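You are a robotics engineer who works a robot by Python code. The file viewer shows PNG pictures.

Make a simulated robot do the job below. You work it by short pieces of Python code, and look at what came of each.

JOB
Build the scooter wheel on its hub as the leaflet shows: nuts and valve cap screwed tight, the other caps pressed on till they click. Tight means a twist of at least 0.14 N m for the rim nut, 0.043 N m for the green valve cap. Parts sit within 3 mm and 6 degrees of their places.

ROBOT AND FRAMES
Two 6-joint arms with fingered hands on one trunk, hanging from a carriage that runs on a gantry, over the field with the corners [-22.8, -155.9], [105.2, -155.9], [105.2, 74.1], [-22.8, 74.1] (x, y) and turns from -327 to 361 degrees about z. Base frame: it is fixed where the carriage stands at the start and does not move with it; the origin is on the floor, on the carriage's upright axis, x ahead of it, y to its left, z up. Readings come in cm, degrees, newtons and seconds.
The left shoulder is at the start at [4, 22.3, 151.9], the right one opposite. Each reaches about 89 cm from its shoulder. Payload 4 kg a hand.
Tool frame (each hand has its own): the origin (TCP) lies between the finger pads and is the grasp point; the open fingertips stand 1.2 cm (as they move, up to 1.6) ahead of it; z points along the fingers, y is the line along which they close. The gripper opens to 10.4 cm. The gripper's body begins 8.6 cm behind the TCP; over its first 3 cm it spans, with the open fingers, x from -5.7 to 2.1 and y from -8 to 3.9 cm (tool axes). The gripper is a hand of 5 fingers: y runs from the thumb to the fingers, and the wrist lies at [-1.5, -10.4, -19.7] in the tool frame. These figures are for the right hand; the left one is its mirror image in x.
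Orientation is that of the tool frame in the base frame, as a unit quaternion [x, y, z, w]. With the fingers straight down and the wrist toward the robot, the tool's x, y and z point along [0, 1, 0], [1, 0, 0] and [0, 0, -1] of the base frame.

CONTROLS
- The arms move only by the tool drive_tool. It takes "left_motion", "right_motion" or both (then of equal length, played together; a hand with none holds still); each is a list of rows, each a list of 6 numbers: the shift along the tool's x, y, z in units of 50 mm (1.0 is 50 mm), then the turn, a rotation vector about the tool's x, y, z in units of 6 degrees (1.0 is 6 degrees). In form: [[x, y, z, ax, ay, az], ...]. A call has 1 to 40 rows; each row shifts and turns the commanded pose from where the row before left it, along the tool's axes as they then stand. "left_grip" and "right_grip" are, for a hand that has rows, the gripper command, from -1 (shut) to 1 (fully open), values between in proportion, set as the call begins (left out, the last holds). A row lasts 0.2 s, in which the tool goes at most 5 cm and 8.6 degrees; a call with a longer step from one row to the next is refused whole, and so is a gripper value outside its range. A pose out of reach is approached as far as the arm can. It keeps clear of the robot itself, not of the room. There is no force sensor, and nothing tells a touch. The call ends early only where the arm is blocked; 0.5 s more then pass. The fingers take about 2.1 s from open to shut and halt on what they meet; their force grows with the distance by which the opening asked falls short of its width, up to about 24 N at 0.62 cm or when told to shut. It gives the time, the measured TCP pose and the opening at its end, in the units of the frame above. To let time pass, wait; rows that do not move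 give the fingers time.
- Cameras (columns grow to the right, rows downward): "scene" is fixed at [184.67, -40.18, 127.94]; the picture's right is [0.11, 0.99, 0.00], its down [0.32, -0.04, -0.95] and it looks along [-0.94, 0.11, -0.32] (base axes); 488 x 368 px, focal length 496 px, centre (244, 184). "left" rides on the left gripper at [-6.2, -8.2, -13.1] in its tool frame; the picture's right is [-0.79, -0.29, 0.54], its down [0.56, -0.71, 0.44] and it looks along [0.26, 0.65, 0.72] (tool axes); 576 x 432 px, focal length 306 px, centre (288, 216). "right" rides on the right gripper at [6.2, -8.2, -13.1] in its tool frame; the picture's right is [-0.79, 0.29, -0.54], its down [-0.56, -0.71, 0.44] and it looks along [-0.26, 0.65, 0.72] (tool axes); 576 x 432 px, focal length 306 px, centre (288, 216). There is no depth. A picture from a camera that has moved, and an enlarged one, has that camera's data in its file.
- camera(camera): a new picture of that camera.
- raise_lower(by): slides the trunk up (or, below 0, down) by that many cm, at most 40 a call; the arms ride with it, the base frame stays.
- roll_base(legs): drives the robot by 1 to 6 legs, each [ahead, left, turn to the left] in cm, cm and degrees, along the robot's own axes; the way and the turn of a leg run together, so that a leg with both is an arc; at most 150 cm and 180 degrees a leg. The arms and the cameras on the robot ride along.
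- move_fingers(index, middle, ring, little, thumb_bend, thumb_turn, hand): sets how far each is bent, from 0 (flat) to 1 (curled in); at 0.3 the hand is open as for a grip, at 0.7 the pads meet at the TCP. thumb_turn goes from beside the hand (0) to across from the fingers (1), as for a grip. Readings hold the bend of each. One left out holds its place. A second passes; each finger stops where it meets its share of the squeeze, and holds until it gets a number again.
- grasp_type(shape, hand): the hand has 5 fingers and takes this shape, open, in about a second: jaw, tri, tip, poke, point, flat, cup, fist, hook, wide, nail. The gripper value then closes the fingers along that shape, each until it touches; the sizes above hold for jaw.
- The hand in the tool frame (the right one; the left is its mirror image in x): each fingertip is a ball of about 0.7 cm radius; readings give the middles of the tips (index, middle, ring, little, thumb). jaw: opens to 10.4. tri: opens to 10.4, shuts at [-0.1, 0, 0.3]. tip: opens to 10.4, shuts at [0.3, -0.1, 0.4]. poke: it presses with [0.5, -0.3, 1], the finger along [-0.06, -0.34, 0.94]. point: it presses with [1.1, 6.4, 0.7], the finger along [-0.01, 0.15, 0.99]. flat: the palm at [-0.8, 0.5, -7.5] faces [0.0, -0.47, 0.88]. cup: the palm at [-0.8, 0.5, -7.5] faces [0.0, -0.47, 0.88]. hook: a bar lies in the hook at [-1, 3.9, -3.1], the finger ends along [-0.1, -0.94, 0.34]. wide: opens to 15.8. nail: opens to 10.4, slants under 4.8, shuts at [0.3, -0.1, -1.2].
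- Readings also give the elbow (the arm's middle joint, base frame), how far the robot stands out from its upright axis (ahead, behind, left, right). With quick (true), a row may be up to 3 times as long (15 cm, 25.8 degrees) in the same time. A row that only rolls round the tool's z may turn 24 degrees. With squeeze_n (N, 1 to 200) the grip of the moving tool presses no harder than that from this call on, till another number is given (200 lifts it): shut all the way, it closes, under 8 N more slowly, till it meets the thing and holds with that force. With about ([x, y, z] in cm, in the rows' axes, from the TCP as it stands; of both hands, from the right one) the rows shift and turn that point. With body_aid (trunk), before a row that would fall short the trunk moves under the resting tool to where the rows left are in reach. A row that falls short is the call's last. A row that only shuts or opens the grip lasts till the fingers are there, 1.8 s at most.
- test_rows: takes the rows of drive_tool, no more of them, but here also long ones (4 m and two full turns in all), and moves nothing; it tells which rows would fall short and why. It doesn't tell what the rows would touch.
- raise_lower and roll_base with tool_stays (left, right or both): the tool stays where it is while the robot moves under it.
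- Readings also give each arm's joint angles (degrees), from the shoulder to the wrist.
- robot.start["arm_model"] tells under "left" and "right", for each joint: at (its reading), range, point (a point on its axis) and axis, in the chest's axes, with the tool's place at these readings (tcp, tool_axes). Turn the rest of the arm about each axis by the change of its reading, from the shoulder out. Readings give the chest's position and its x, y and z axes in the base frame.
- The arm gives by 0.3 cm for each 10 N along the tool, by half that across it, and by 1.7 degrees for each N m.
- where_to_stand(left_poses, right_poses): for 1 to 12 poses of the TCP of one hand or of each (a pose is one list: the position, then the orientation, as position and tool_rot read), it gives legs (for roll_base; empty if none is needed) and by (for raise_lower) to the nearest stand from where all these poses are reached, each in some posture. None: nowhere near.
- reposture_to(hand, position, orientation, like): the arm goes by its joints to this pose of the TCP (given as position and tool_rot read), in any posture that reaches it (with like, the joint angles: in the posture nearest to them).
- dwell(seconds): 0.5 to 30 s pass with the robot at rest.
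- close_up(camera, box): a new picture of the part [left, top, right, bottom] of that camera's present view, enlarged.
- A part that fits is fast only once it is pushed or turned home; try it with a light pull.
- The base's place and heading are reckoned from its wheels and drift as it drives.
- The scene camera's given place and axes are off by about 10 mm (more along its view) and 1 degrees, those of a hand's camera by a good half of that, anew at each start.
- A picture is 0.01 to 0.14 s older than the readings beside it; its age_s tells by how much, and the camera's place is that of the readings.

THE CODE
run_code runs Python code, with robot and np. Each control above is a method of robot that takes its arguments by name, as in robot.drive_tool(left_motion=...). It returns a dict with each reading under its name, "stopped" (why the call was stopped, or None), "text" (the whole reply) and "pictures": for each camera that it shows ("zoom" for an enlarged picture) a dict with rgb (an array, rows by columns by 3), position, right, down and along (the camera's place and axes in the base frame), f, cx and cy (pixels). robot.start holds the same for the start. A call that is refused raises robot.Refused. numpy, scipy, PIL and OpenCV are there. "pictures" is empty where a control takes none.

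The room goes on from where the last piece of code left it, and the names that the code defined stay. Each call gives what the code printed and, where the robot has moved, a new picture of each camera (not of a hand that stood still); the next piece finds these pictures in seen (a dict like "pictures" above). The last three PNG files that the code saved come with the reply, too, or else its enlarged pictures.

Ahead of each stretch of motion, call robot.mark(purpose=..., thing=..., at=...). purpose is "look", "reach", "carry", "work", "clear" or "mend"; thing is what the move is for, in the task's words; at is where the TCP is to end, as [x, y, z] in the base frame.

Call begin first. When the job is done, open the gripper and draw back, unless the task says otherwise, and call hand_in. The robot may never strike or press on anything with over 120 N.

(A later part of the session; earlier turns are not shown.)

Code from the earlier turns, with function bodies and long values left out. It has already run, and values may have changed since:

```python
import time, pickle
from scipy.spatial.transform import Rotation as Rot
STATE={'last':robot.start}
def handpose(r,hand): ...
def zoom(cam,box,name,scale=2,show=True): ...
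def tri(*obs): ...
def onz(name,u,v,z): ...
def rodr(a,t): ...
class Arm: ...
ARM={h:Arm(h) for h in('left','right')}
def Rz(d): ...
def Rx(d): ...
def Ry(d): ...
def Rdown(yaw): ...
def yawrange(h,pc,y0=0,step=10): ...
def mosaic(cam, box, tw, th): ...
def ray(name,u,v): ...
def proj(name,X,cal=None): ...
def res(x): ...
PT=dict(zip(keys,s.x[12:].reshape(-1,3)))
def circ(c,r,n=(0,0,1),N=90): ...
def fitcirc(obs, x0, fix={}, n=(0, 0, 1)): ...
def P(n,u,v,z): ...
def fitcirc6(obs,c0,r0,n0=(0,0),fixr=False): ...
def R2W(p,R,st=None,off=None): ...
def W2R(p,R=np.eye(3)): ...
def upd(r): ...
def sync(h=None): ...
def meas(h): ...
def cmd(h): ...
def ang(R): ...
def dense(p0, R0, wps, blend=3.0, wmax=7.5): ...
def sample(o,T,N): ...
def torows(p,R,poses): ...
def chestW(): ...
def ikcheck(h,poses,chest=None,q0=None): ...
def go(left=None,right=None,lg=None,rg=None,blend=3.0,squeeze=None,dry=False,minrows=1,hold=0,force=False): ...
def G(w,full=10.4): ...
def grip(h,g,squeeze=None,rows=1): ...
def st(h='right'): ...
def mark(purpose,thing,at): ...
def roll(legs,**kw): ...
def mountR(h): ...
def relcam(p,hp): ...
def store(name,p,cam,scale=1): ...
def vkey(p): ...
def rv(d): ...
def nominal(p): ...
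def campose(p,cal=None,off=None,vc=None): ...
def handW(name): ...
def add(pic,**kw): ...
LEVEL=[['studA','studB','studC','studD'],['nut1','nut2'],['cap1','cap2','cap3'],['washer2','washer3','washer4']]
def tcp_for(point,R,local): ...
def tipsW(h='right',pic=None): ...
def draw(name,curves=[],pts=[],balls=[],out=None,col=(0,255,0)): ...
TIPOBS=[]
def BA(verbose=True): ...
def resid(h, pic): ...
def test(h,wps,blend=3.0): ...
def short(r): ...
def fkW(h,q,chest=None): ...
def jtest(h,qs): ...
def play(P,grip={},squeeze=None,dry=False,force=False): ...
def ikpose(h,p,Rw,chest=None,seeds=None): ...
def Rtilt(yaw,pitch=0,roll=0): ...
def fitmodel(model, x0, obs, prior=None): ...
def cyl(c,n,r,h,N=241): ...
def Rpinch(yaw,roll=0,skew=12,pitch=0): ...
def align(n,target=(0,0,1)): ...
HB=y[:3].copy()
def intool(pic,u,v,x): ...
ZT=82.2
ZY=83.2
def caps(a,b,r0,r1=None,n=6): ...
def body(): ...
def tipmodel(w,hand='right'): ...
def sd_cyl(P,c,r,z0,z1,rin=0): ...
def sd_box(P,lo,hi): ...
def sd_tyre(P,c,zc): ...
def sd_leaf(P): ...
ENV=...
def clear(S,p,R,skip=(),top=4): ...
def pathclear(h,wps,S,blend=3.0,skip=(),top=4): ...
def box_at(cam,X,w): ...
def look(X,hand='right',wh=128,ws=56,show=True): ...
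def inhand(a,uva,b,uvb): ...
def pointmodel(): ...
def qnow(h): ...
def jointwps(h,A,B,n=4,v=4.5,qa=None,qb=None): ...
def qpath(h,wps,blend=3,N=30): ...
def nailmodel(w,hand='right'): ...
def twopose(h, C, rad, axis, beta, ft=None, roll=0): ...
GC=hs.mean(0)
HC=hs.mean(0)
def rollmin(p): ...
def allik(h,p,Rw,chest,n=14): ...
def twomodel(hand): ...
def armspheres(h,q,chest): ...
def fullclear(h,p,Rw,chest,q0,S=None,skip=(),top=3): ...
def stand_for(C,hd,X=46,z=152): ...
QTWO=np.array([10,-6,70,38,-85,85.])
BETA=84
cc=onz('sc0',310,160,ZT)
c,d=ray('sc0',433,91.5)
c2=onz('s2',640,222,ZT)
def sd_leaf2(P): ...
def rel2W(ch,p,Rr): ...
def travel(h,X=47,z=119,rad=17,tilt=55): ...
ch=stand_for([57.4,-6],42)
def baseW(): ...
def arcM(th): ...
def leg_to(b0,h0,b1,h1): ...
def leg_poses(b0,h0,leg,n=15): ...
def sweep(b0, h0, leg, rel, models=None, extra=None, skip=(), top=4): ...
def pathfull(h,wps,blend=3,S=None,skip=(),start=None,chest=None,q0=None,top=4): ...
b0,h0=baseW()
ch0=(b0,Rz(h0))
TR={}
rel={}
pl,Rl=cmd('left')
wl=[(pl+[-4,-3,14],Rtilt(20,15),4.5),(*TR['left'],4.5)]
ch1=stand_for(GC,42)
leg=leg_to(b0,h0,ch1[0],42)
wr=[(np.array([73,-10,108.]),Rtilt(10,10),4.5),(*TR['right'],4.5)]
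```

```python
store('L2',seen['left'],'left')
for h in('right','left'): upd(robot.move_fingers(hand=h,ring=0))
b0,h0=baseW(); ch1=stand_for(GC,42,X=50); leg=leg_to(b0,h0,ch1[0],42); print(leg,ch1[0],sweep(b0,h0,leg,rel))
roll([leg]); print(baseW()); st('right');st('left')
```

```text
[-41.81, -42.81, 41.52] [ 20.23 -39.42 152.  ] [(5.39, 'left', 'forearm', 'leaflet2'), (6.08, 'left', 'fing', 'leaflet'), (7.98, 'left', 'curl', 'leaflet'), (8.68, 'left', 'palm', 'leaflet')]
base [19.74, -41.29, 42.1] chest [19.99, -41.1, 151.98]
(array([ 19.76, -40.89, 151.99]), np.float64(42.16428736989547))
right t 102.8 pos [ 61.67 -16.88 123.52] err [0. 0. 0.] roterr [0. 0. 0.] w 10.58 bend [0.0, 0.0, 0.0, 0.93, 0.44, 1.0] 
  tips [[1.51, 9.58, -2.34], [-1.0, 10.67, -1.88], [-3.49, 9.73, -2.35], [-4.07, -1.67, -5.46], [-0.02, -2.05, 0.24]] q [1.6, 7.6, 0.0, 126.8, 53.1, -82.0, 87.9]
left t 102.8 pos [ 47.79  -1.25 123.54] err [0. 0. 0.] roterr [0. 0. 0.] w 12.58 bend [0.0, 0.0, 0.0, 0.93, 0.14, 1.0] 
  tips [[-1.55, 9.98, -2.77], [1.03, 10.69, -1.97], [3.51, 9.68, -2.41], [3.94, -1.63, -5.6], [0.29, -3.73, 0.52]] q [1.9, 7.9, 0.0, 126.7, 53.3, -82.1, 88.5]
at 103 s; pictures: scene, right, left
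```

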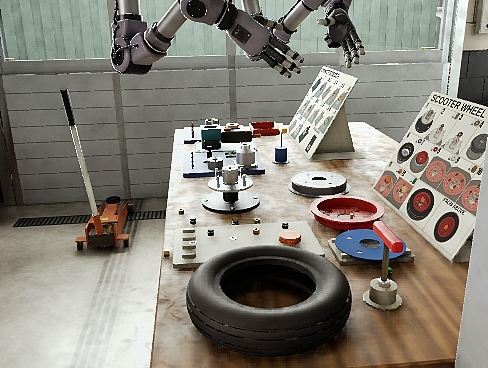

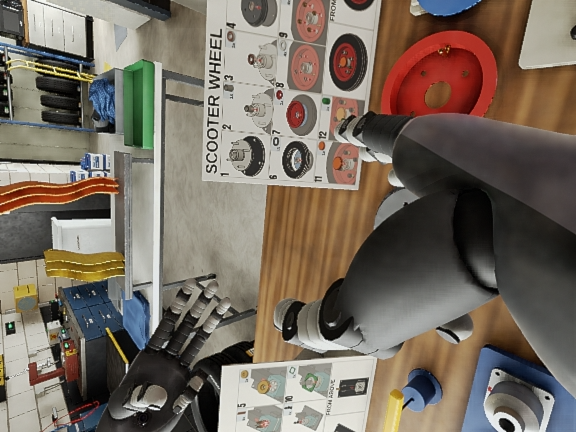

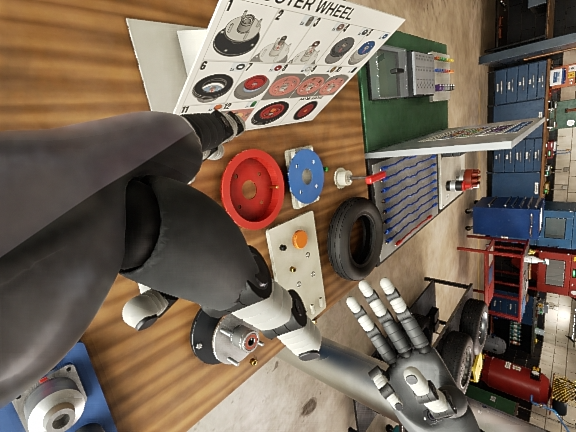

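```python
zoom('left',[180,215,360,375],'n1')
zoom('left',[215,135,395,270],'n2')
zoom('right',[375,0,535,120],'n3')
```

```text
at 103 s; pictures: n1.png, n2.png, n3.png
```

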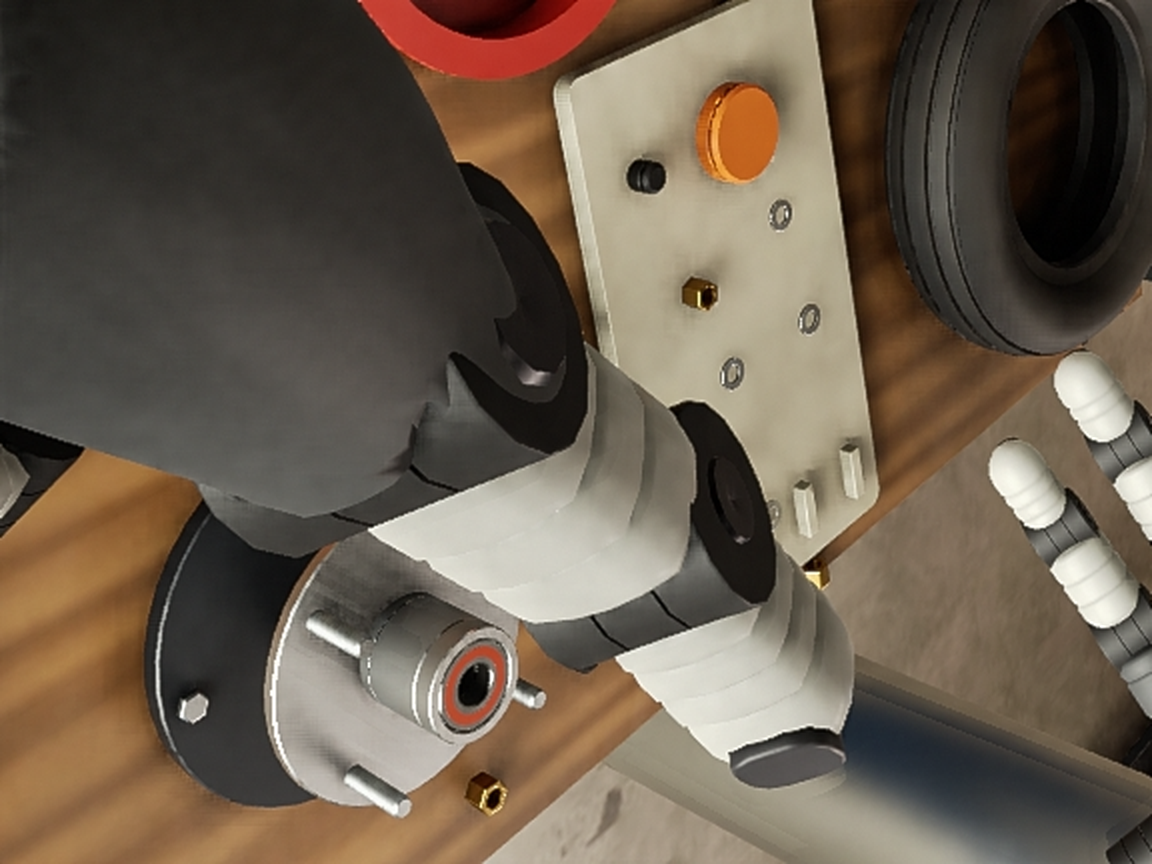

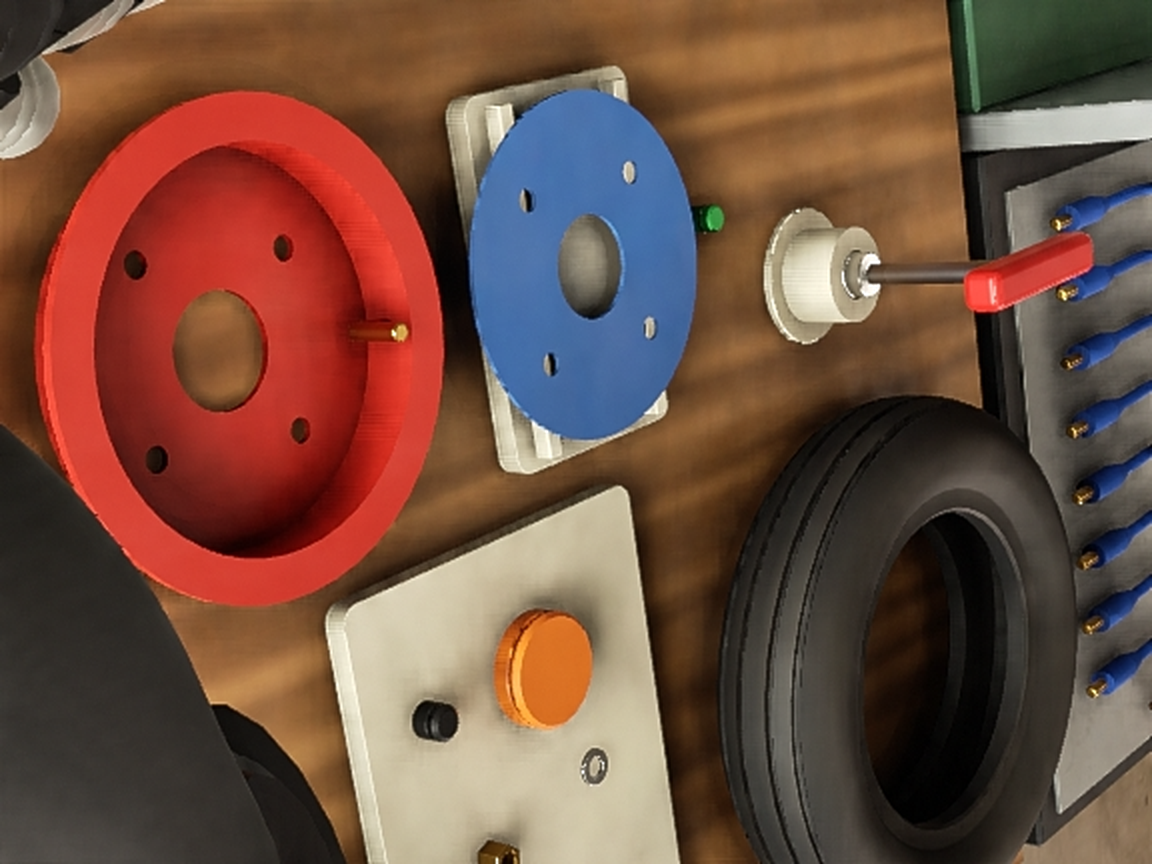

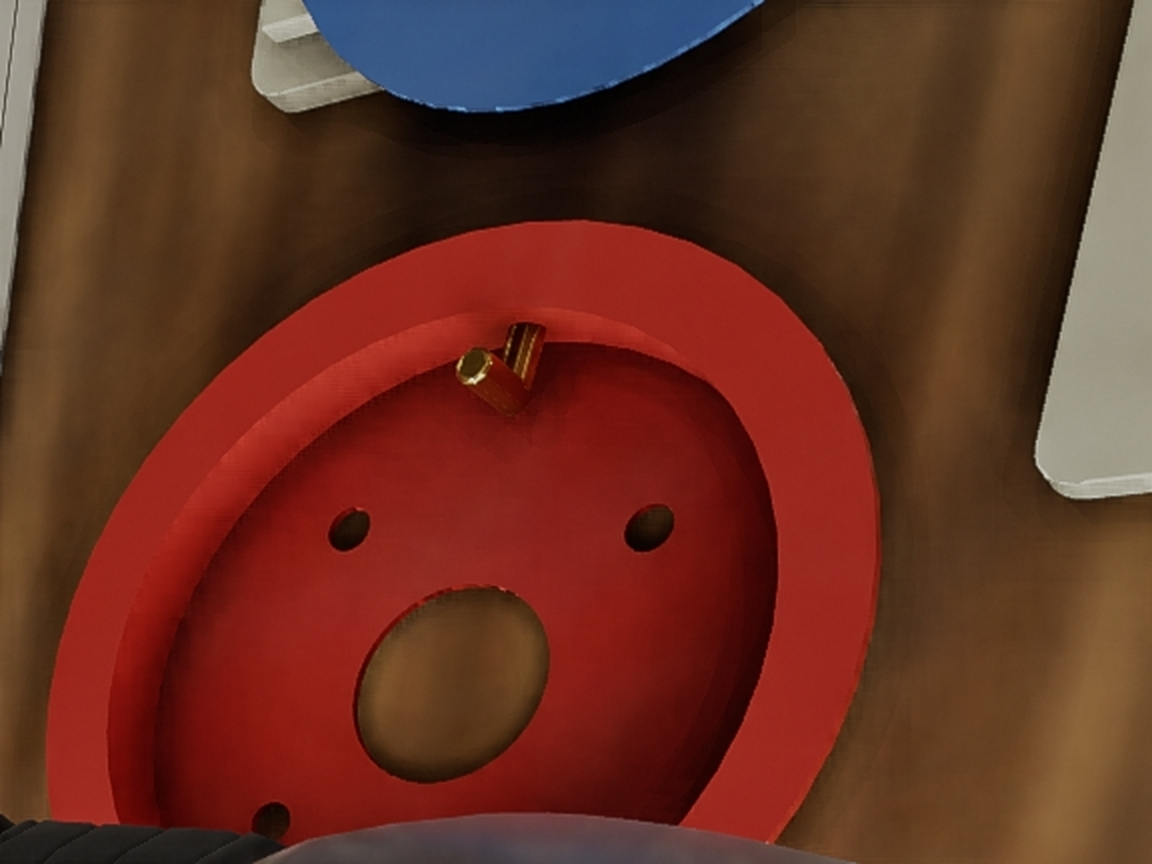

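```python
add('n1',studC=(402,807),studD=(538,699),nut1=(494,797),bolt3=(195,707),nut3=(709,295),washer3=(780,214),washer4=(809,318),w1t=(733,372),cap1t=(657,177),oranget=(746,132))
add('n2',rA=(283,247),rB=(135,265),rC=(157,459),rD=(301,430),valve=(401,332),green=(716,218),bA=(629,172),bB=(527,200),bC=(551,364),bD=(651,327))
add('n3',rA=(349,528),rD=(649,527),valve=(473,365),rB=(271,821))
add('r3',rB=(106,249),rA=(306,195),rD=(488,345),bB=(571,59),bA=(692,11),bD=(851,137),bC=(744,190))
add('s2',rB=(537,360),rC=(351,363),bC=(483,543),bD=(555,640))
add('m2',cap1t=(317,368),oranget=(462,240)); add('x1',w1t=(491,383))
zoom('scene',[262,212,326,260],'n4')
LEVEL+= [['rA','rB','rC','rD'],['bA','bB','bC','bD']]; LEVEL[3].append('w1t')
t=time.time();BA();print(time.time()-t)
for g in('r','b','g'):
    hs=np.array([PT[g+k] for k in'ABCD']);c=hs.mean(0);print(g,c,np.degrees(np.arctan2(*(hs-c)[:,1::-1].T)),np.linalg.norm(hs-c,axis=1))
print(PT['valve'],PT['green'],PT['cap1t'],PT['oranget'],PT['w1t'])
```

```text
tip b2 [-0.05, -2.72, 0.27] [ 0.12 -0.04]
rms 0.5788240424132894
scene [ 0.15  0.16 -0.54 -0.25 -0.53  0.88] +- [0.33 0.13 0.24 0.06 0.13 0.08]
right [-0.64  0.16  0.26 -0.01 -0.13 -0.  ] +- [0.04 0.04 0.05 0.08 0.07 0.08]
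left [ 0.13  0.26 -0.2   0.12  0.45  0.23] +- [0.18 0.23 0.15 0.19 0.15 0.19]
stand 2 [-0.01  0.24  0.01 -0.11] +- [0.16 0.13 0.02 0.14]
stand 3 [ 0.09 -0.18  0.    0.22] +- [0.23 0.3  0.02 0.26]
('right', 74.7) [ 0.   -0.02  0.01 -0.1  -0.04  0.1 ]
('right', 89.0) [-0.    0.    0.06 -0.04 -0.06 -0.  ]
('left', 102.8) [-0.   -0.01  0.01  0.01 -0.04 -0.  ]
('right', 102.8) [ 0.    0.01  0.01  0.04 -0.01 -0.01]
2.8831710815429688
r [79.62 -5.01 82.41] [  38.92  128.88 -141.23  -51.22] [4.59 4.59 4.58 4.6 ]
b [97.68 -5.81 84.1 ] [  45.28  135.19 -134.77  -44.77] [4.57 4.61 4.57 4.62]
g [57.37 -6.   84.66] [-153.71  116.47   26.24  -63.61] [4.61 4.62 4.61 4.62]
[85.24 -5.64 85.49] [107.21  -5.55  83.47] [ 85.62 -20.89  84.21] [ 91.7  -21.04  84.39] [ 89.37 -32.77  83.25]
at 103 s; pictures: n4.png
```

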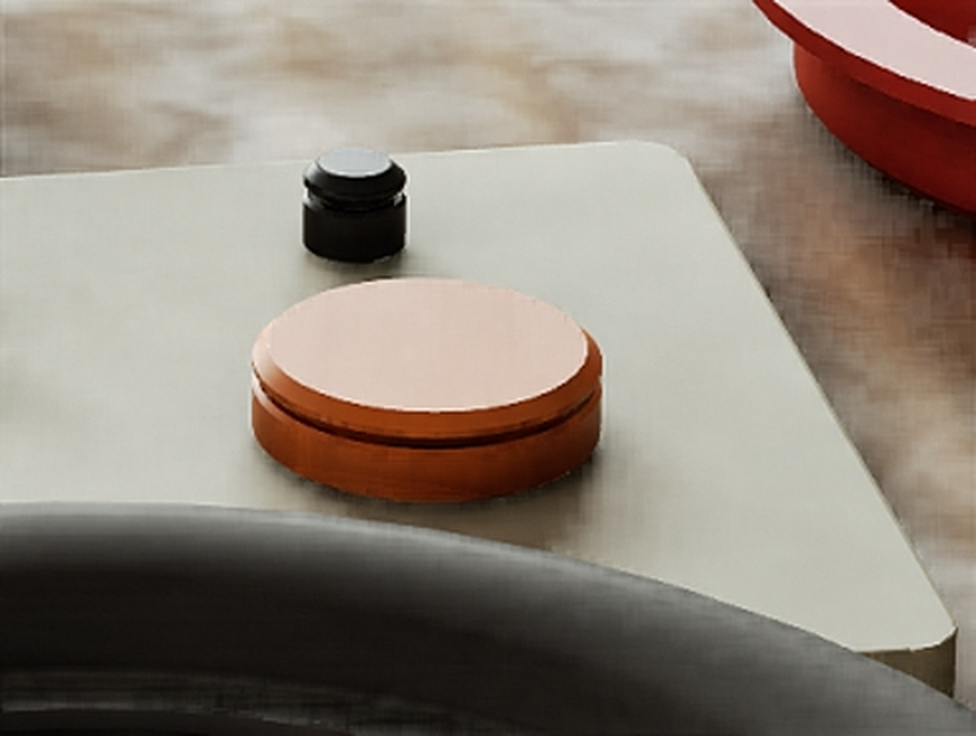

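```python
add('n4',cap1t=(355,162),oranget=(428,344))
MID=np.array([-1.0,10.68,-1.92]);RING=np.array([-3.5,9.7,-2.38])
def mir(h,v): return np.array(v)*([1,1,1] if h=='right' else [-1,1,1])
def twopose(h,C,rad,axis,sig,lev=0):
    yaw=(-90 if h=='right' else 90)+axis; out=np.array([np.cos(np.radians(yaw)),np.sin(np.radians(yaw)),0])
    fw=np.array([np.cos(np.radians(axis)),np.sin(np.radians(axis)),0])
    a=mir(h,MID-RING);a/=np.linalg.norm(a); f=mir(h,[-.02,.75,.66]); f-=a*(f@a); f/=np.linalg.norm(f)
    fW=np.array([0,0,-1.])*np.cos(np.radians(sig))-out*np.sin(np.radians(sig))
    R=np.c_[fw,fW,np.cross(fw,fW)]@np.c_[a,f,np.cross(a,f)].T
    return np.array(C)+rad*out-R@mir(h,(MID+RING)/2),R
def twomodel(hand):
    S=body(); T=tipmodel(3.5)
    S['fing']=caps((-1.05,3.2,-8.3),MID,.88,.72,10)+caps((-3,3.0,-8.4),RING,.88,.72,10); S['index']=caps((1.0,3.2,-8.2),(1.5,9.7,-2.5),.88,.72,10)
    S['thumb']=list(T['thumb']); S['curl']=list(T['curl'][18:])
    S['wrist']=caps((-1.5,-6.1,-13.9),(-1.5,-7,-15),3.9,3.9,2)+[(-1.5,-10.4,-19.3,6.0)]
    S={k:np.array(v) for k,v in S.items()}
    if hand=='left':
        for v in S.values(): v[:,0]*=-1
    return S
def refresh():
    global HB,HC,GC
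    HC=np.mean([PT['stud'+k] for k in'ABCD'],0); HB=np.r_[HC[:2],HC[2]+1.03]; GC=np.mean([PT['g'+k] for k in'ABCD'],0)
refresh(); print(HC,GC)
b0,h0=baseW(); ch=(b0,Rz(h0)); print(b0,h0,Rz(h0).T@(GC-b0))
for sig in(30,35,40):
  for z,rad in((83.5,8.7),(95,7.6)):
    for h in('right','left'):
        p,Rr=twopose(h,[GC[0],GC[1],z],rad,h0,sig); q,e,cl=fullclear(h,p,Rr,ch,QTWO,skip=('grey',)); print(sig,z,h,q.round(0),round(e,2),cl)
print(Rr@[0,.75,.66], Rr@(mir('left',[1.5,9.7,-2.5])-mir('left',MID)))
```

```text
[ 65.73 -31.3   90.68] [57.37 -6.   84.66]
[ 19.95 -41.37 151.98] 42.5121041283615 [ 51.48   0.79 -67.32]
30 83.5 right [ 10.  -8.  69.  38. -60.  72.] 0.0 [(0.58, 'fing', 'table'), (2.54, 'index', 'table'), (5.44, 'palm', 'flange')]
30 83.5 left [ 10.  -6.  70.  40. -60.  72.] 0.0 [(0.43, 'wrist', 'leaflet2'), (0.58, 'fing', 'table'), (0.78, 'forearm', 'leaflet2')]
30 95 right [  5. -13.  94.  28. -77.  85.] 0.0 [(12.08, 'fing', 'table'), (12.55, 'fing', 'red'), (12.92, 'curl', 'studs')]
30 95 left [  5. -11.  95.  30. -78.  85.] 0.0 [(6.68, 'wrist', 'leaflet2'), (7.03, 'forearm', 'leaflet2'), (10.37, 'palm', 'leaflet2')]
35 83.5 right [ 10.  -5.  67.  47. -60.  70.] 0.0 [(0.58, 'fing', 'table'), (2.49, 'index', 'table'), (4.72, 'palm', 'flange')]
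35 83.5 left [ 10.  -3.  68.  49. -61.  69.] 0.0 [(-0.88, 'wrist', 'leaflet2'), (-0.72, 'forearm', 'leaflet2'), (0.58, 'fing', 'table')]
35 95 right [  5.  -9.  94.  36. -76.  85.] 0.0 [(12.08, 'fing', 'table'), (12.3, 'curl', 'studs'), (12.37, 'palm', 'studs')]
35 95 left [  5.  -7.  94.  39. -76.  85.] 0.0 [(4.93, 'wrist', 'leaflet2'), (5.26, 'forearm', 'leaflet2'), (9.45, 'palm', 'leaflet2')]
40 83.5 right [ 12.  -2.  64.  56. -60.  66.] 0.0 [(0.58, 'fing', 'table'), (2.42, 'index', 'table'), (4.02, 'palm', 'flange')]
40 83.5 left [ 12.  -0.  64.  58. -61.  66.] 0.0 [(-2.08, 'wrist', 'leaflet2'), (-1.92, 'forearm', 'leaflet2'), (0.58, 'fing', 'table')]
40 95 right [  5.  -6.  93.  45. -75.  85.] 0.0 [(11.67, 'curl', 'studs'), (11.69, 'palm', 'studs'), (12.08, 'fing', 'table')]
40 95 left [  5.  -3.  93.  47. -75.  85.] 0.0 [(3.17, 'wrist', 'leaflet2'), (3.48, 'forearm', 'leaflet2'), (8.58, 'palm', 'leaflet2')]
[ 0.68 -0.18 -0.71] [0.76 1.9  1.84]
at 103 s; pictures: none, as the robot has not moved
```

```python
SIG=36
for ax in(8,12,16):
  for z,rad in((83.5,9.0),(90,7.7)):
    print(ax,z,[(q.round(0)[[0,1,4]].tolist(),cl[0] if cl[0][2]!='table' else [c for c in cl if c[2]!='table'][:1]) for q,e,cl in[fullclear(h,*twopose(h,[GC[0],GC[1],z],rad,h0+ax,SIG),ch,QTWO,skip=('grey','table')) for h in('right','left')]])
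for n,C,rad,hds,skip in[('blue',[97.68,-5.8,83.85],8.2,(30,45,55,65,75),('blue',)),('tyre',[115.8,-29.3,83.6],14.5,(20,35,50,65),('tyre',)),('red',[79.6,-5.0,84.1],9.8,(70,84,95),('red','grey','blue'))]:
    for hd in hds:
        c2=stand_for(C,hd,52); print(n,hd,c2[0][:2],[fullclear(h,*twopose(h,C,rad,hd,SIG),c2,QTWO,skip=skip+('table',))[2][:2] for h in('right','left')])
```

```text
8 83.5 [([18.0, -2.0, -65.0], (4.25, 'index', 'red')), ([5.0, -4.0, -55.0], (1.0, 'wrist', 'leaflet2'))]
8 90 [([12.0, -5.0, -74.0], (8.34, 'index', 'red')), ([1.0, -8.0, -64.0], (4.85, 'wrist', 'leaflet2'))]
12 83.5 [([22.0, -2.0, -67.0], (3.81, 'index', 'red')), ([2.0, -6.0, -52.0], (2.47, 'wrist', 'leaflet2'))]
12 90 [([15.0, -4.0, -76.0], (8.14, 'index', 'red')), ([-1.0, -10.0, -61.0], (6.27, 'wrist', 'leaflet2'))]
16 83.5 [([28.0, -1.0, -68.0], (3.44, 'index', 'red')), ([-0.0, -8.0, -49.0], (2.87, 'curl', 'other'))]
16 90 [([19.0, -3.0, -79.0], (7.9, 'fing', 'red')), ([-3.0, -12.0, -58.0], (5.99, 'curl', 'other'))]
blue 30 [ 52.65 -31.8 ] [[(1.58, 'fing', 'tray'), (4.68, 'palm', 'tyre')], [(3.06, 'wrist', 'leaflet'), (3.33, 'forearm', 'leaflet')]]
blue 45 [ 60.91 -42.57] [[(2.98, 'palm', 'tyre'), (3.31, 'curl', 'tyre')], [(1.59, 'fing', 'red'), (3.82, 'curl', 'red')]]
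blue 55 [ 67.85 -48.4 ] [[(2.12, 'index', 'wrench'), (2.29, 'palm', 'wrench')], [(0.58, 'fing', 'red'), (3.82, 'curl', 'red')]]
blue 65 [ 75.7  -52.93] [[(-0.15, 'palm', 'wrench'), (0.04, 'index', 'wrench')], [(-0.09, 'fing', 'red'), (3.03, 'index', 'red')]]
blue 75 [ 84.22 -56.03] [[(-2.09, 'palm', 'wrench'), (-0.9, 'index', 'wrench')], [(-0.18, 'fing', 'red'), (1.91, 'index', 'red')]]
tyre 20 [ 66.94 -47.09] [[(17.13, 'curl', 'tray'), (17.85, 'wrist', 'pole1')], [(0.86, 'index', 'wrench'), (1.22, 'palm', 'wrench')]]
tyre 35 [ 73.2  -59.13] [[(15.81, 'forearm', 'pole1'), (18.93, 'wrist', 'pole1')], [(4.48, 'index', 'wrench'), (5.2, 'fing', 'tray')]]
tyre 50 [ 82.38 -69.13] [[(6.7, 'forearm', 'pole1'), (19.98, 'index', 'cabinet')], [(3.1, 'fing', 'tray'), (4.8, 'curl', 'orange')]]
tyre 65 [ 93.82 -76.43] [[(3.55, 'forearm', 'pole1'), (16.12, 'index', 'cabinet')], [(1.8, 'fing', 'tray'), (3.93, 'index', 'tray')]]
red 70 [ 61.81 -53.86] [[(4.47, 'fing', 'tray'), (5.28, 'curl', 'orange')], [(5.63, 'index', 'leaflet'), (6.65, 'fing', 'leaflet')]]
red 84 [ 74.16 -56.72] [[(6.48, 'curl', 'tray'), (6.7, 'fing', 'tray')], [(7.67, 'index', 'leaflet'), (8.9, 'fing', 'leaflet')]]
red 95 [ 84.13 -56.8 ] [[(6.07, 'wrist', 'wrench'), (6.43, 'forearm', 'wrench')], [(9.44, 'index', 'leaflet'), (10.78, 'fing', 'leaflet')]]
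at 103 s; pictures: none, as the robot has not moved
```

```python
AX=h0+11
W={}
for h in('right','left'):
    W[h]=[(*twopose(h,[GC[0],GC[1],97],13,AX-4,SIG+6),4.5),(*twopose(h,[GC[0],GC[1],85.3],9.7,AX,SIG),2.5)]
    pathfull(h,W[h],6,skip=())
go(right=W['right'],left=W['left'],blend=6); st('right');st('left')
store('R3',robot.camera(camera='right')['pictures']['right'],'right',2); store('L3',robot.camera(camera='left')['pictures']['left'],'left',2)
allt=np.r_[tipsW('right'),tipsW('left')]
draw('R3',balls=allt);draw('L3',balls=allt)
zoom('scene',[265,145,375,228],'p1'); draw('p1',balls=allt)
```

```text
right rows 11 ikerr 0 qmin [  2.  -1.  59.  52. -82.  62.] qmax [ 19.   7. 126.  58. -70.  88.] [(0.8, 'fing', 'grey'), (2.38, 'fing', 'table'), (2.84, 'index', 'grey'), (6.72, 'fing', 'red')]
left rows 11 ikerr 0 qmin [ -2.  -5.  81.  43. -82.  81.] qmax [  2.   8. 126.  53. -56.  92.] [(0.41, 'fing', 'grey'), (2.38, 'fing', 'table'), (2.55, 'index', 'grey'), (2.61, 'wrist', 'leaflet2')]
right t 105.5 pos [ 61.94 -10.88  95.39] err [ 0.11 -0.05  0.02] roterr [-0.16  0.1  -0.1 ] w 10.58 bend [0.0, 0.0, 0.0, 0.93, 0.44, 1.0] 
  tips [[1.51, 9.58, -2.34], [-1.0, 10.67, -1.88], [-3.49, 9.73, -2.35], [-4.07, -1.67, -5.46], [-0.02, -2.05, 0.24]] q [18.7, -1.2, 0.0, 59.3, 52.0, -69.9, 61.8]
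left t 105.5 pos [51.35 -3.33 95.3 ] err [-0.08 -0.18 -0.07] roterr [-0.05 -0.03  0.24] w 12.73 bend [0.0, 0.0, 0.0, 0.93, 0.32, 1.0] 
  tips [[-1.55, 9.98, -2.77], [1.03, 10.69, -1.97], [3.51, 9.68, -2.41], [3.94, -1.63, -5.6], [0.38, -3.92, 0.55]] q [0.5, -5.2, 0.0, 82.0, 42.9, -55.6, 81.3]
at 106 s; pictures: scene, right, left, R3.png, L3.png, p1.png
```

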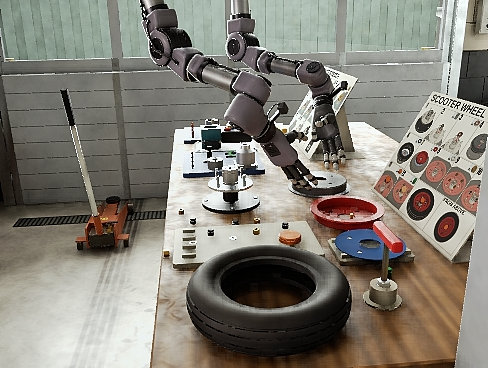

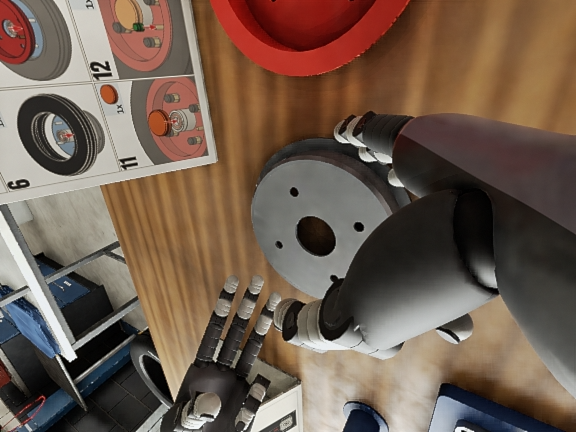

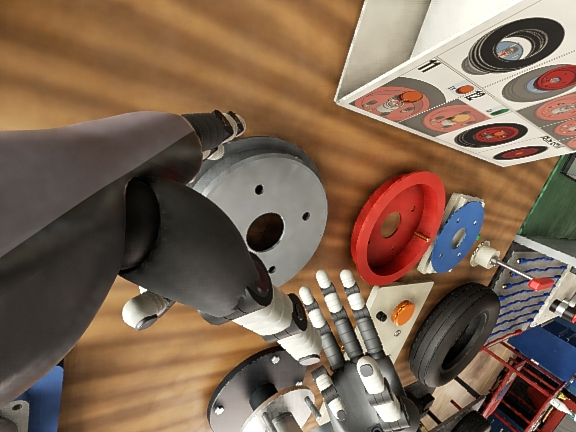

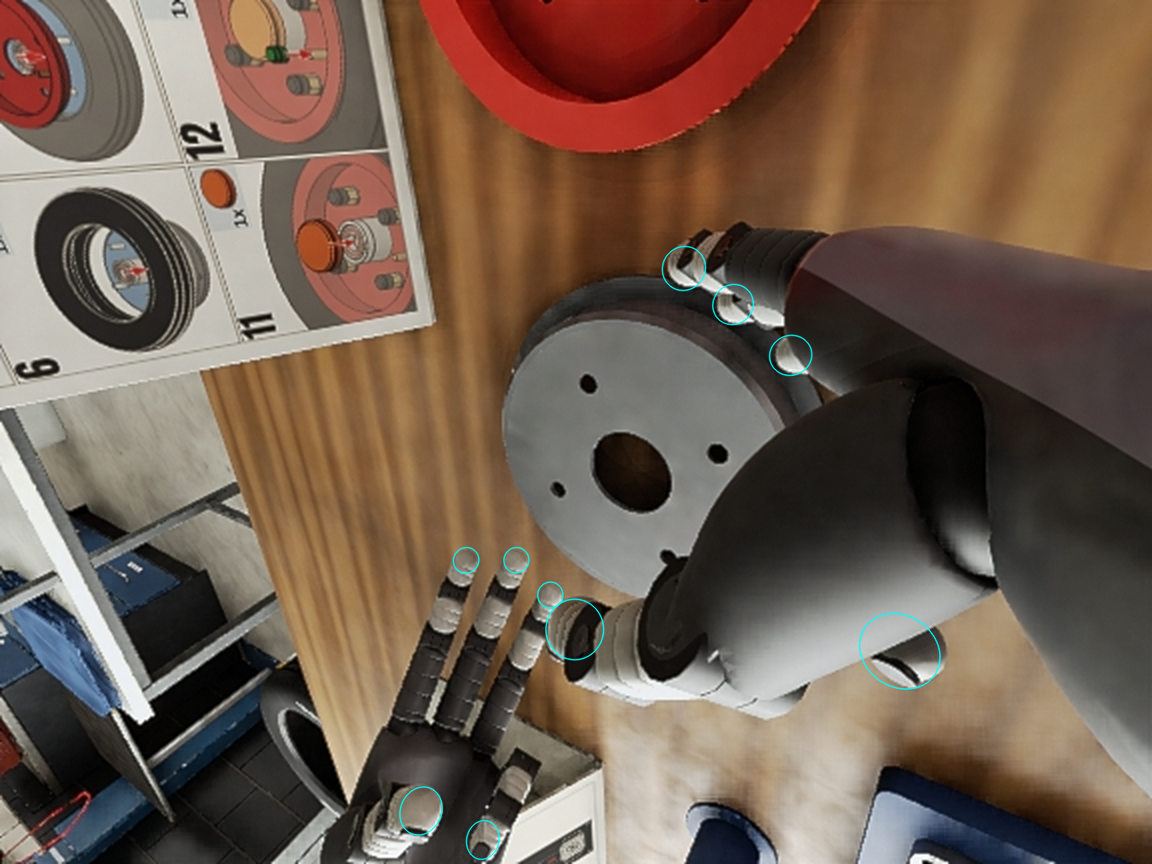

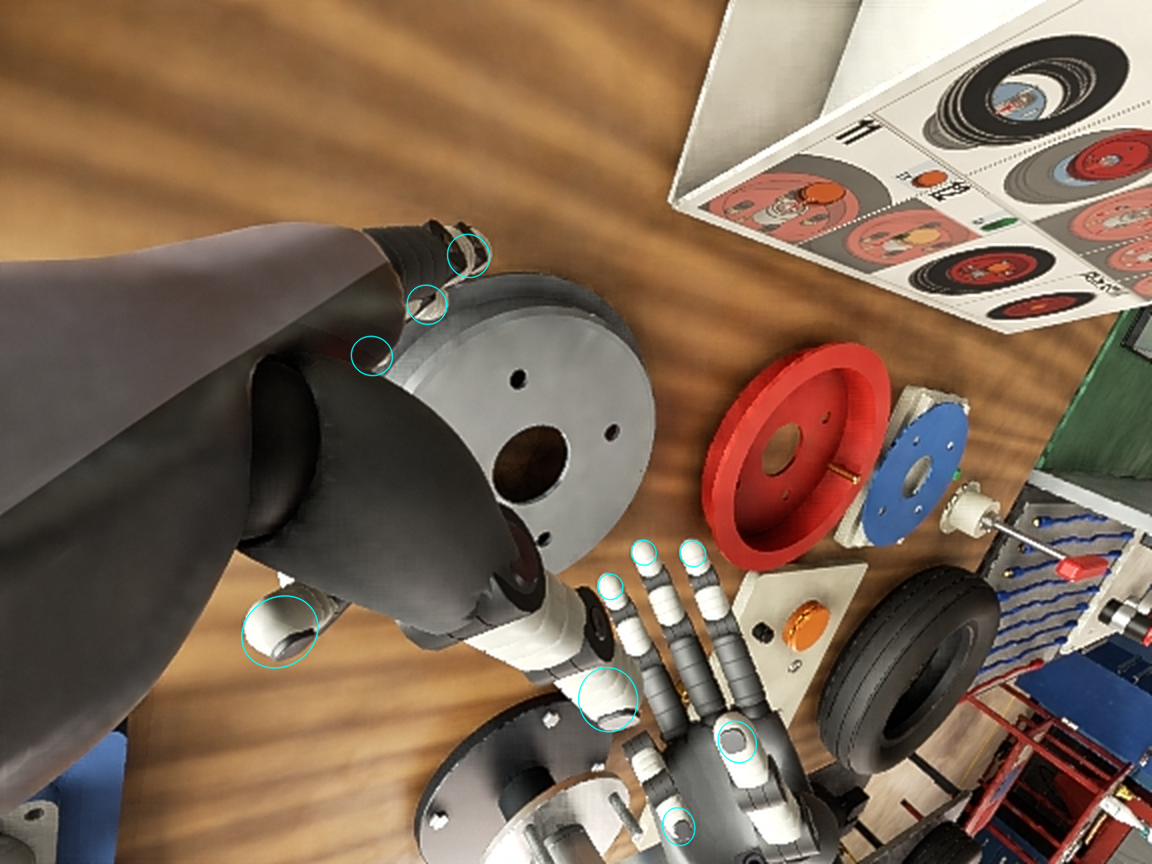

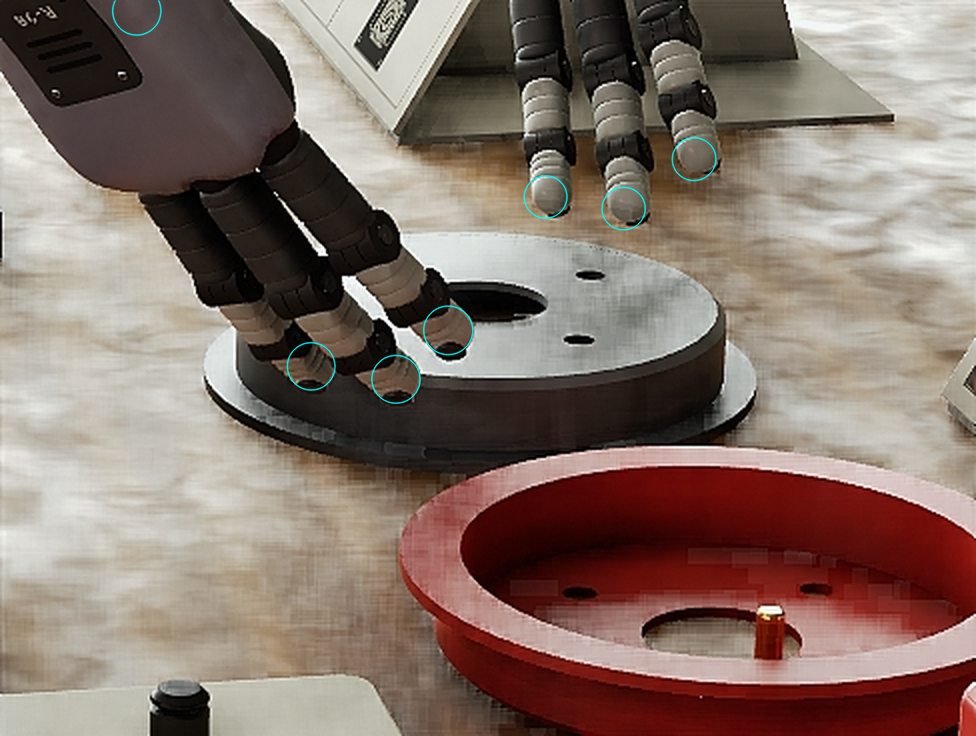

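```python
zoom('right',[205,165,397,309],'p2')
zoom('left',[215,165,407,309],'p3')
zoom('left',[195,300,371,432],'p4')
```

```text
at 106 s; pictures: p2.png, p3.png, p4.png
```

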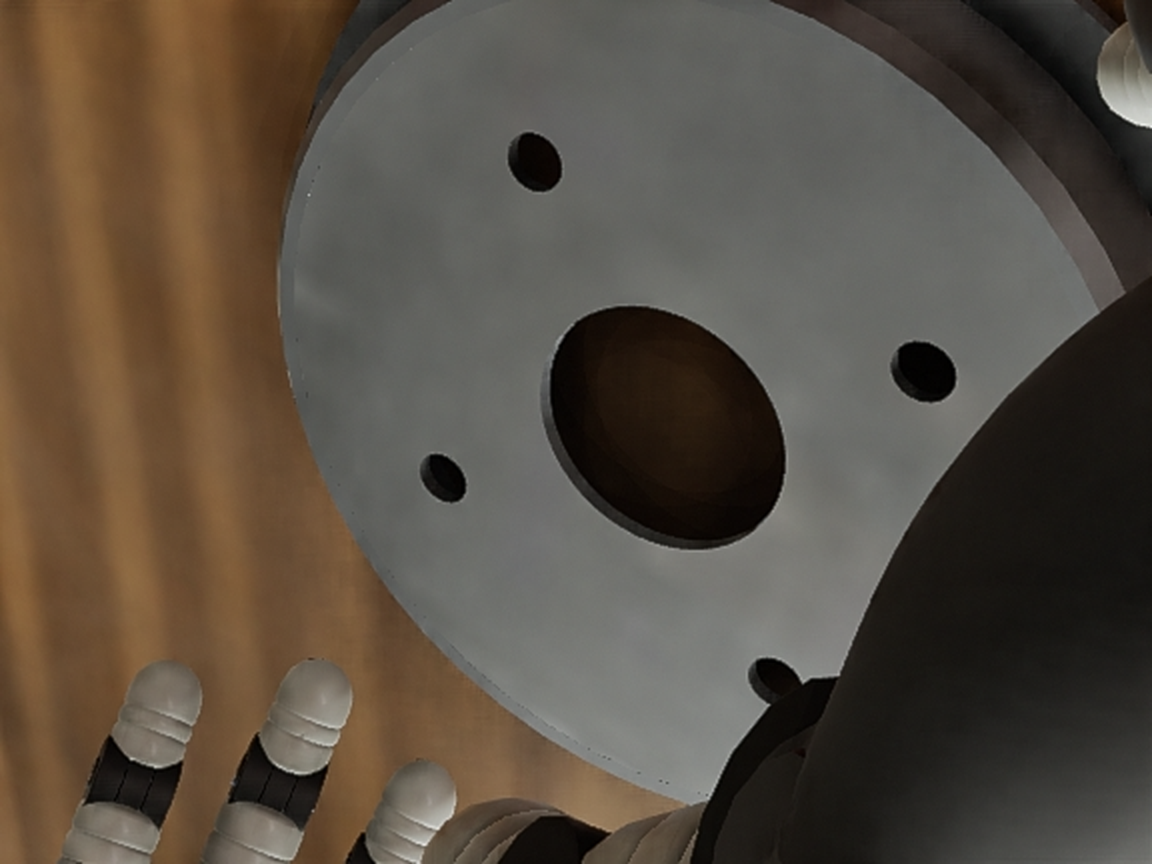

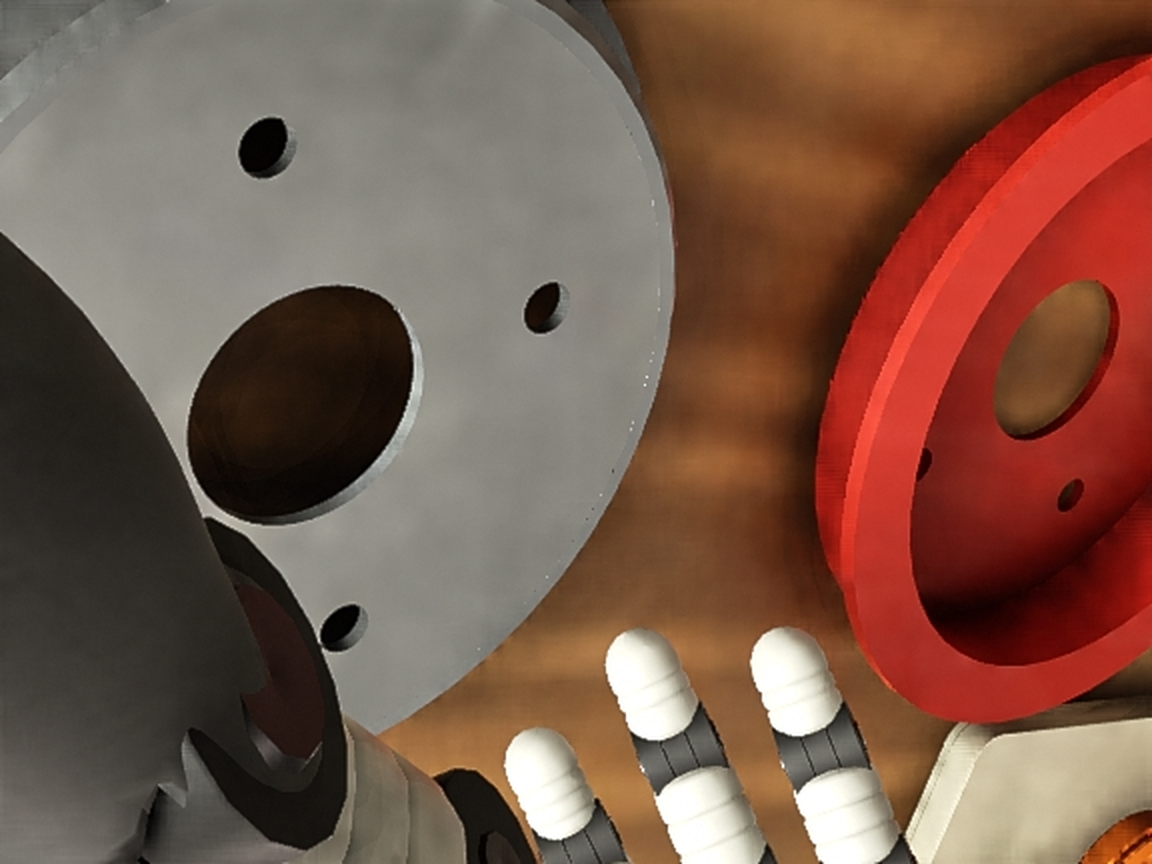

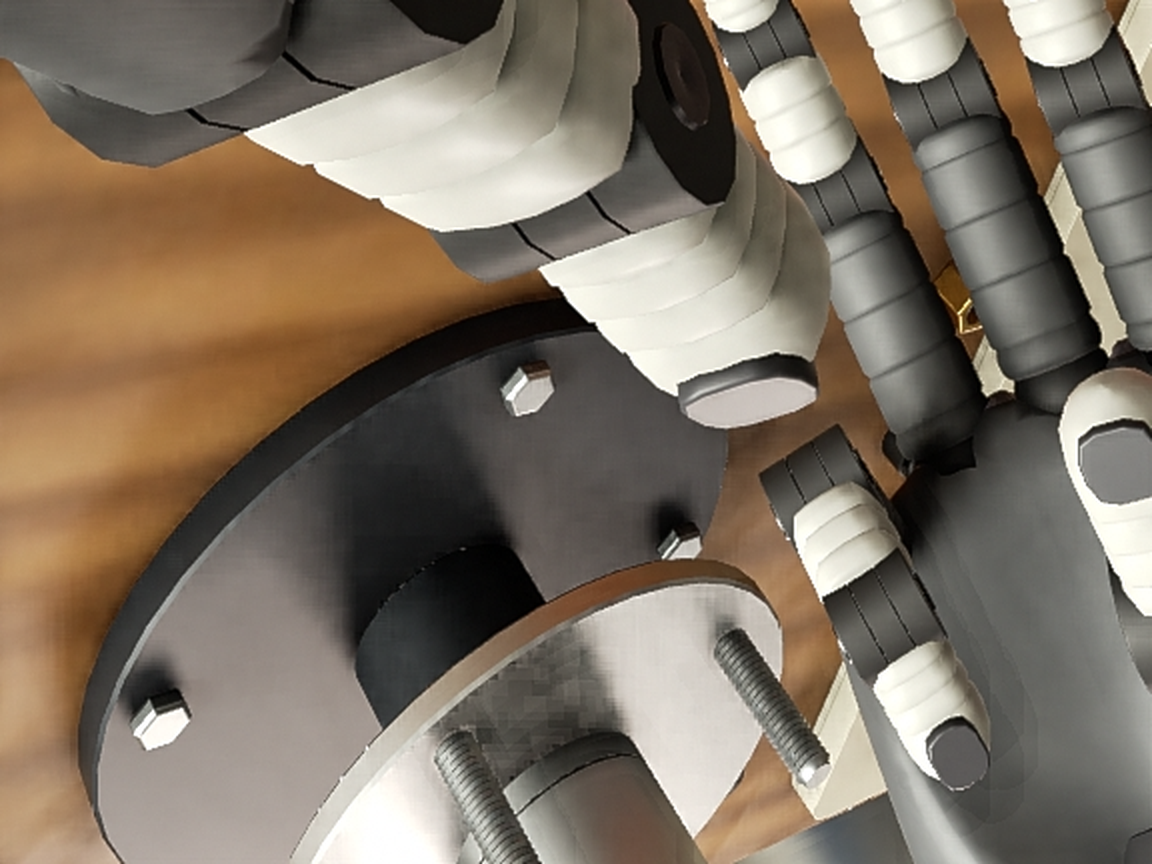

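```python
add('p2',gC=(535,161),gD=(924,371),gB=(443,478))
add('p3',gB=(268,147),gC=(547,307),gD=(344,628),rD=(1071,495))
add('p4',bolt2=(530,397),bolt3=(164,727),studA=(815,773))
TIPOBS.append(('p3',mir('left',MID),[('p2',314,698),('p1',626,205)]))
TIPOBS.append(('p3',mir('left',RING),[('p2',419,797),('p1',549,195)]))
TIPOBS.append(('p2',MID,[('p3',645,667)]))
TIPOBS.append(('p2',RING,[('p3',542,765)]))
BA(); refresh(); print(GC)
for h,pic in(('right','p2'),('left','p3')):
    print(h,resid(h,pic),np.degrees(Rot.from_matrix(handW(pic)[1]@cmd(h)[1].T).as_rotvec()))
    T=tipsW(h,pic)[[1,2]]; print(T,np.linalg.norm((T-GC)[:,:2],axis=1))
```

```text
tip b2 [-0.05, -2.72, 0.27] [ 0.12 -0.07]
rms 0.6027620688011621
scene [-0.    0.23 -0.61 -0.25 -0.47  0.88] +- [0.31 0.13 0.23 0.06 0.12 0.07]
right [-0.67  0.19  0.29 -0.   -0.06  0.04] +- [0.03 0.04 0.04 0.07 0.07 0.07]
left [ 0.08  0.49 -0.19  0.15  0.51  0.24] +- [0.08 0.09 0.09 0.13 0.11 0.13]
stand 2 [ 0.02  0.24  0.01 -0.09] +- [0.15 0.13 0.02 0.14]
stand 3 [0.1  0.   0.01 0.15] +- [0.13 0.15 0.02 0.18]
('left', 102.8) [ 0.01  0.01 -0.01  0.04 -0.02  0.03]
('right', 102.8) [ 0.01 -0.02  0.   -0.03 -0.03 -0.04]
('left', 105.5) [-0.02  0.   -0.01  0.   -0.02 -0.01]
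('right', 105.5) [-0.    0.01  0.06 -0.   -0.01  0.  ]
[57.42 -6.   84.59]
right [ 0.08 -0.17  0.01] [-0.12  0.04  0.  ]
[[ 66.07 -10.71  85.31]
 [ 64.47 -12.89  85.29]] [9.85 9.86]
left [-0.19 -0.18  0.04] [-0.14 -0.06  0.17]
[[50.2   0.8  85.31]
 [48.61 -1.39 85.35]] [9.92 9.94]
at 106 s; pictures: none, as the robot has not moved
```

```python
def refresh():
    global HB,HC,GC,ZT,ZY
    HC=np.mean([PT['stud'+k] for k in'ABCD'],0); HB=np.r_[HC[:2],HC[2]+1.03]; GC=np.mean([PT['g'+k] for k in'ABCD'],0)
    ZY=PT['washer3'][2]-.15; ZT=ZY-1.0
refresh(); print(ZT,ZY,HC,PT['nut1'],PT['cap2'])
RES={h:resid(h,pic)*.8 for h,pic in(('right','p2'),('left','p3'))}
def tp(h,C,rad,ax,sig=None):
    p,Rr=twopose(h,C,rad,ax,sig or SIG); return p-RES[h],Rr
Cg=np.array([GC[0],GC[1],GC[2]-1.1])
W={h:[(*tp(h,Cg,9.0,AX),1.0),(*tp(h,Cg,8.25,AX),.5),(*tp(h,Cg,7.5,AX),.25)] for h in('right','left')}
go(right=W['right'],left=W['left'],blend=[.6,.1]); st('right');st('left')
for h in W: print(h,np.linalg.norm((tipsW(h)[[1,2]]-GC)[:,:2],axis=1),tipsW(h)[[1,2],2])
zoom('right',[215,115,415,265],'q1');zoom('left',[165,115,365,265],'q2');zoom('scene',[280,160,360,220],'q3')
```

```text
82.02661193058199 83.02661193058199 [ 65.76 -31.33  90.61] [ 71.05 -44.04  83.17] [ 80.57 -31.49  83.31]
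right t 107.4 pos [60.3  -9.56 93.66] err [ 0.25 -0.16  0.09] roterr [-0.63 -0.63 -0.3 ] w 10.58 bend [0.0, 0.0, 0.0, 0.93, 0.61, 1.0] 
  tips [[1.51, 9.58, -2.34], [-1.06, 10.72, -1.89], [-3.49, 9.85, -2.52], [-4.07, -1.67, -5.46], [-0.02, -2.05, 0.24]] q [19.3, -3.4, 0.0, 55.2, 50.1, -66.4, 59.8]
left t 107.4 pos [53.18 -4.24 93.49] err [-0.23  0.08 -0.05] roterr [0.57 0.81 0.3 ] w 12.77 bend [0.0, 0.0, 0.0, 0.93, 0.32, 1.0] 
  tips [[-1.55, 9.98, -2.77], [0.99, 10.68, -1.78], [3.47, 9.8, -2.41], [3.94, -1.63, -5.6], [0.38, -3.92, 0.55]] q [2.6, -7.8, 0.0, 76.0, 40.6, -52.2, 79.2]
right [7.93 8.09] [83.56 83.51]
left [7.89 8.01] [83.46 83.39]
at 107 s; pictures: scene, right, left, q1.png, q2.png, q3.png
```

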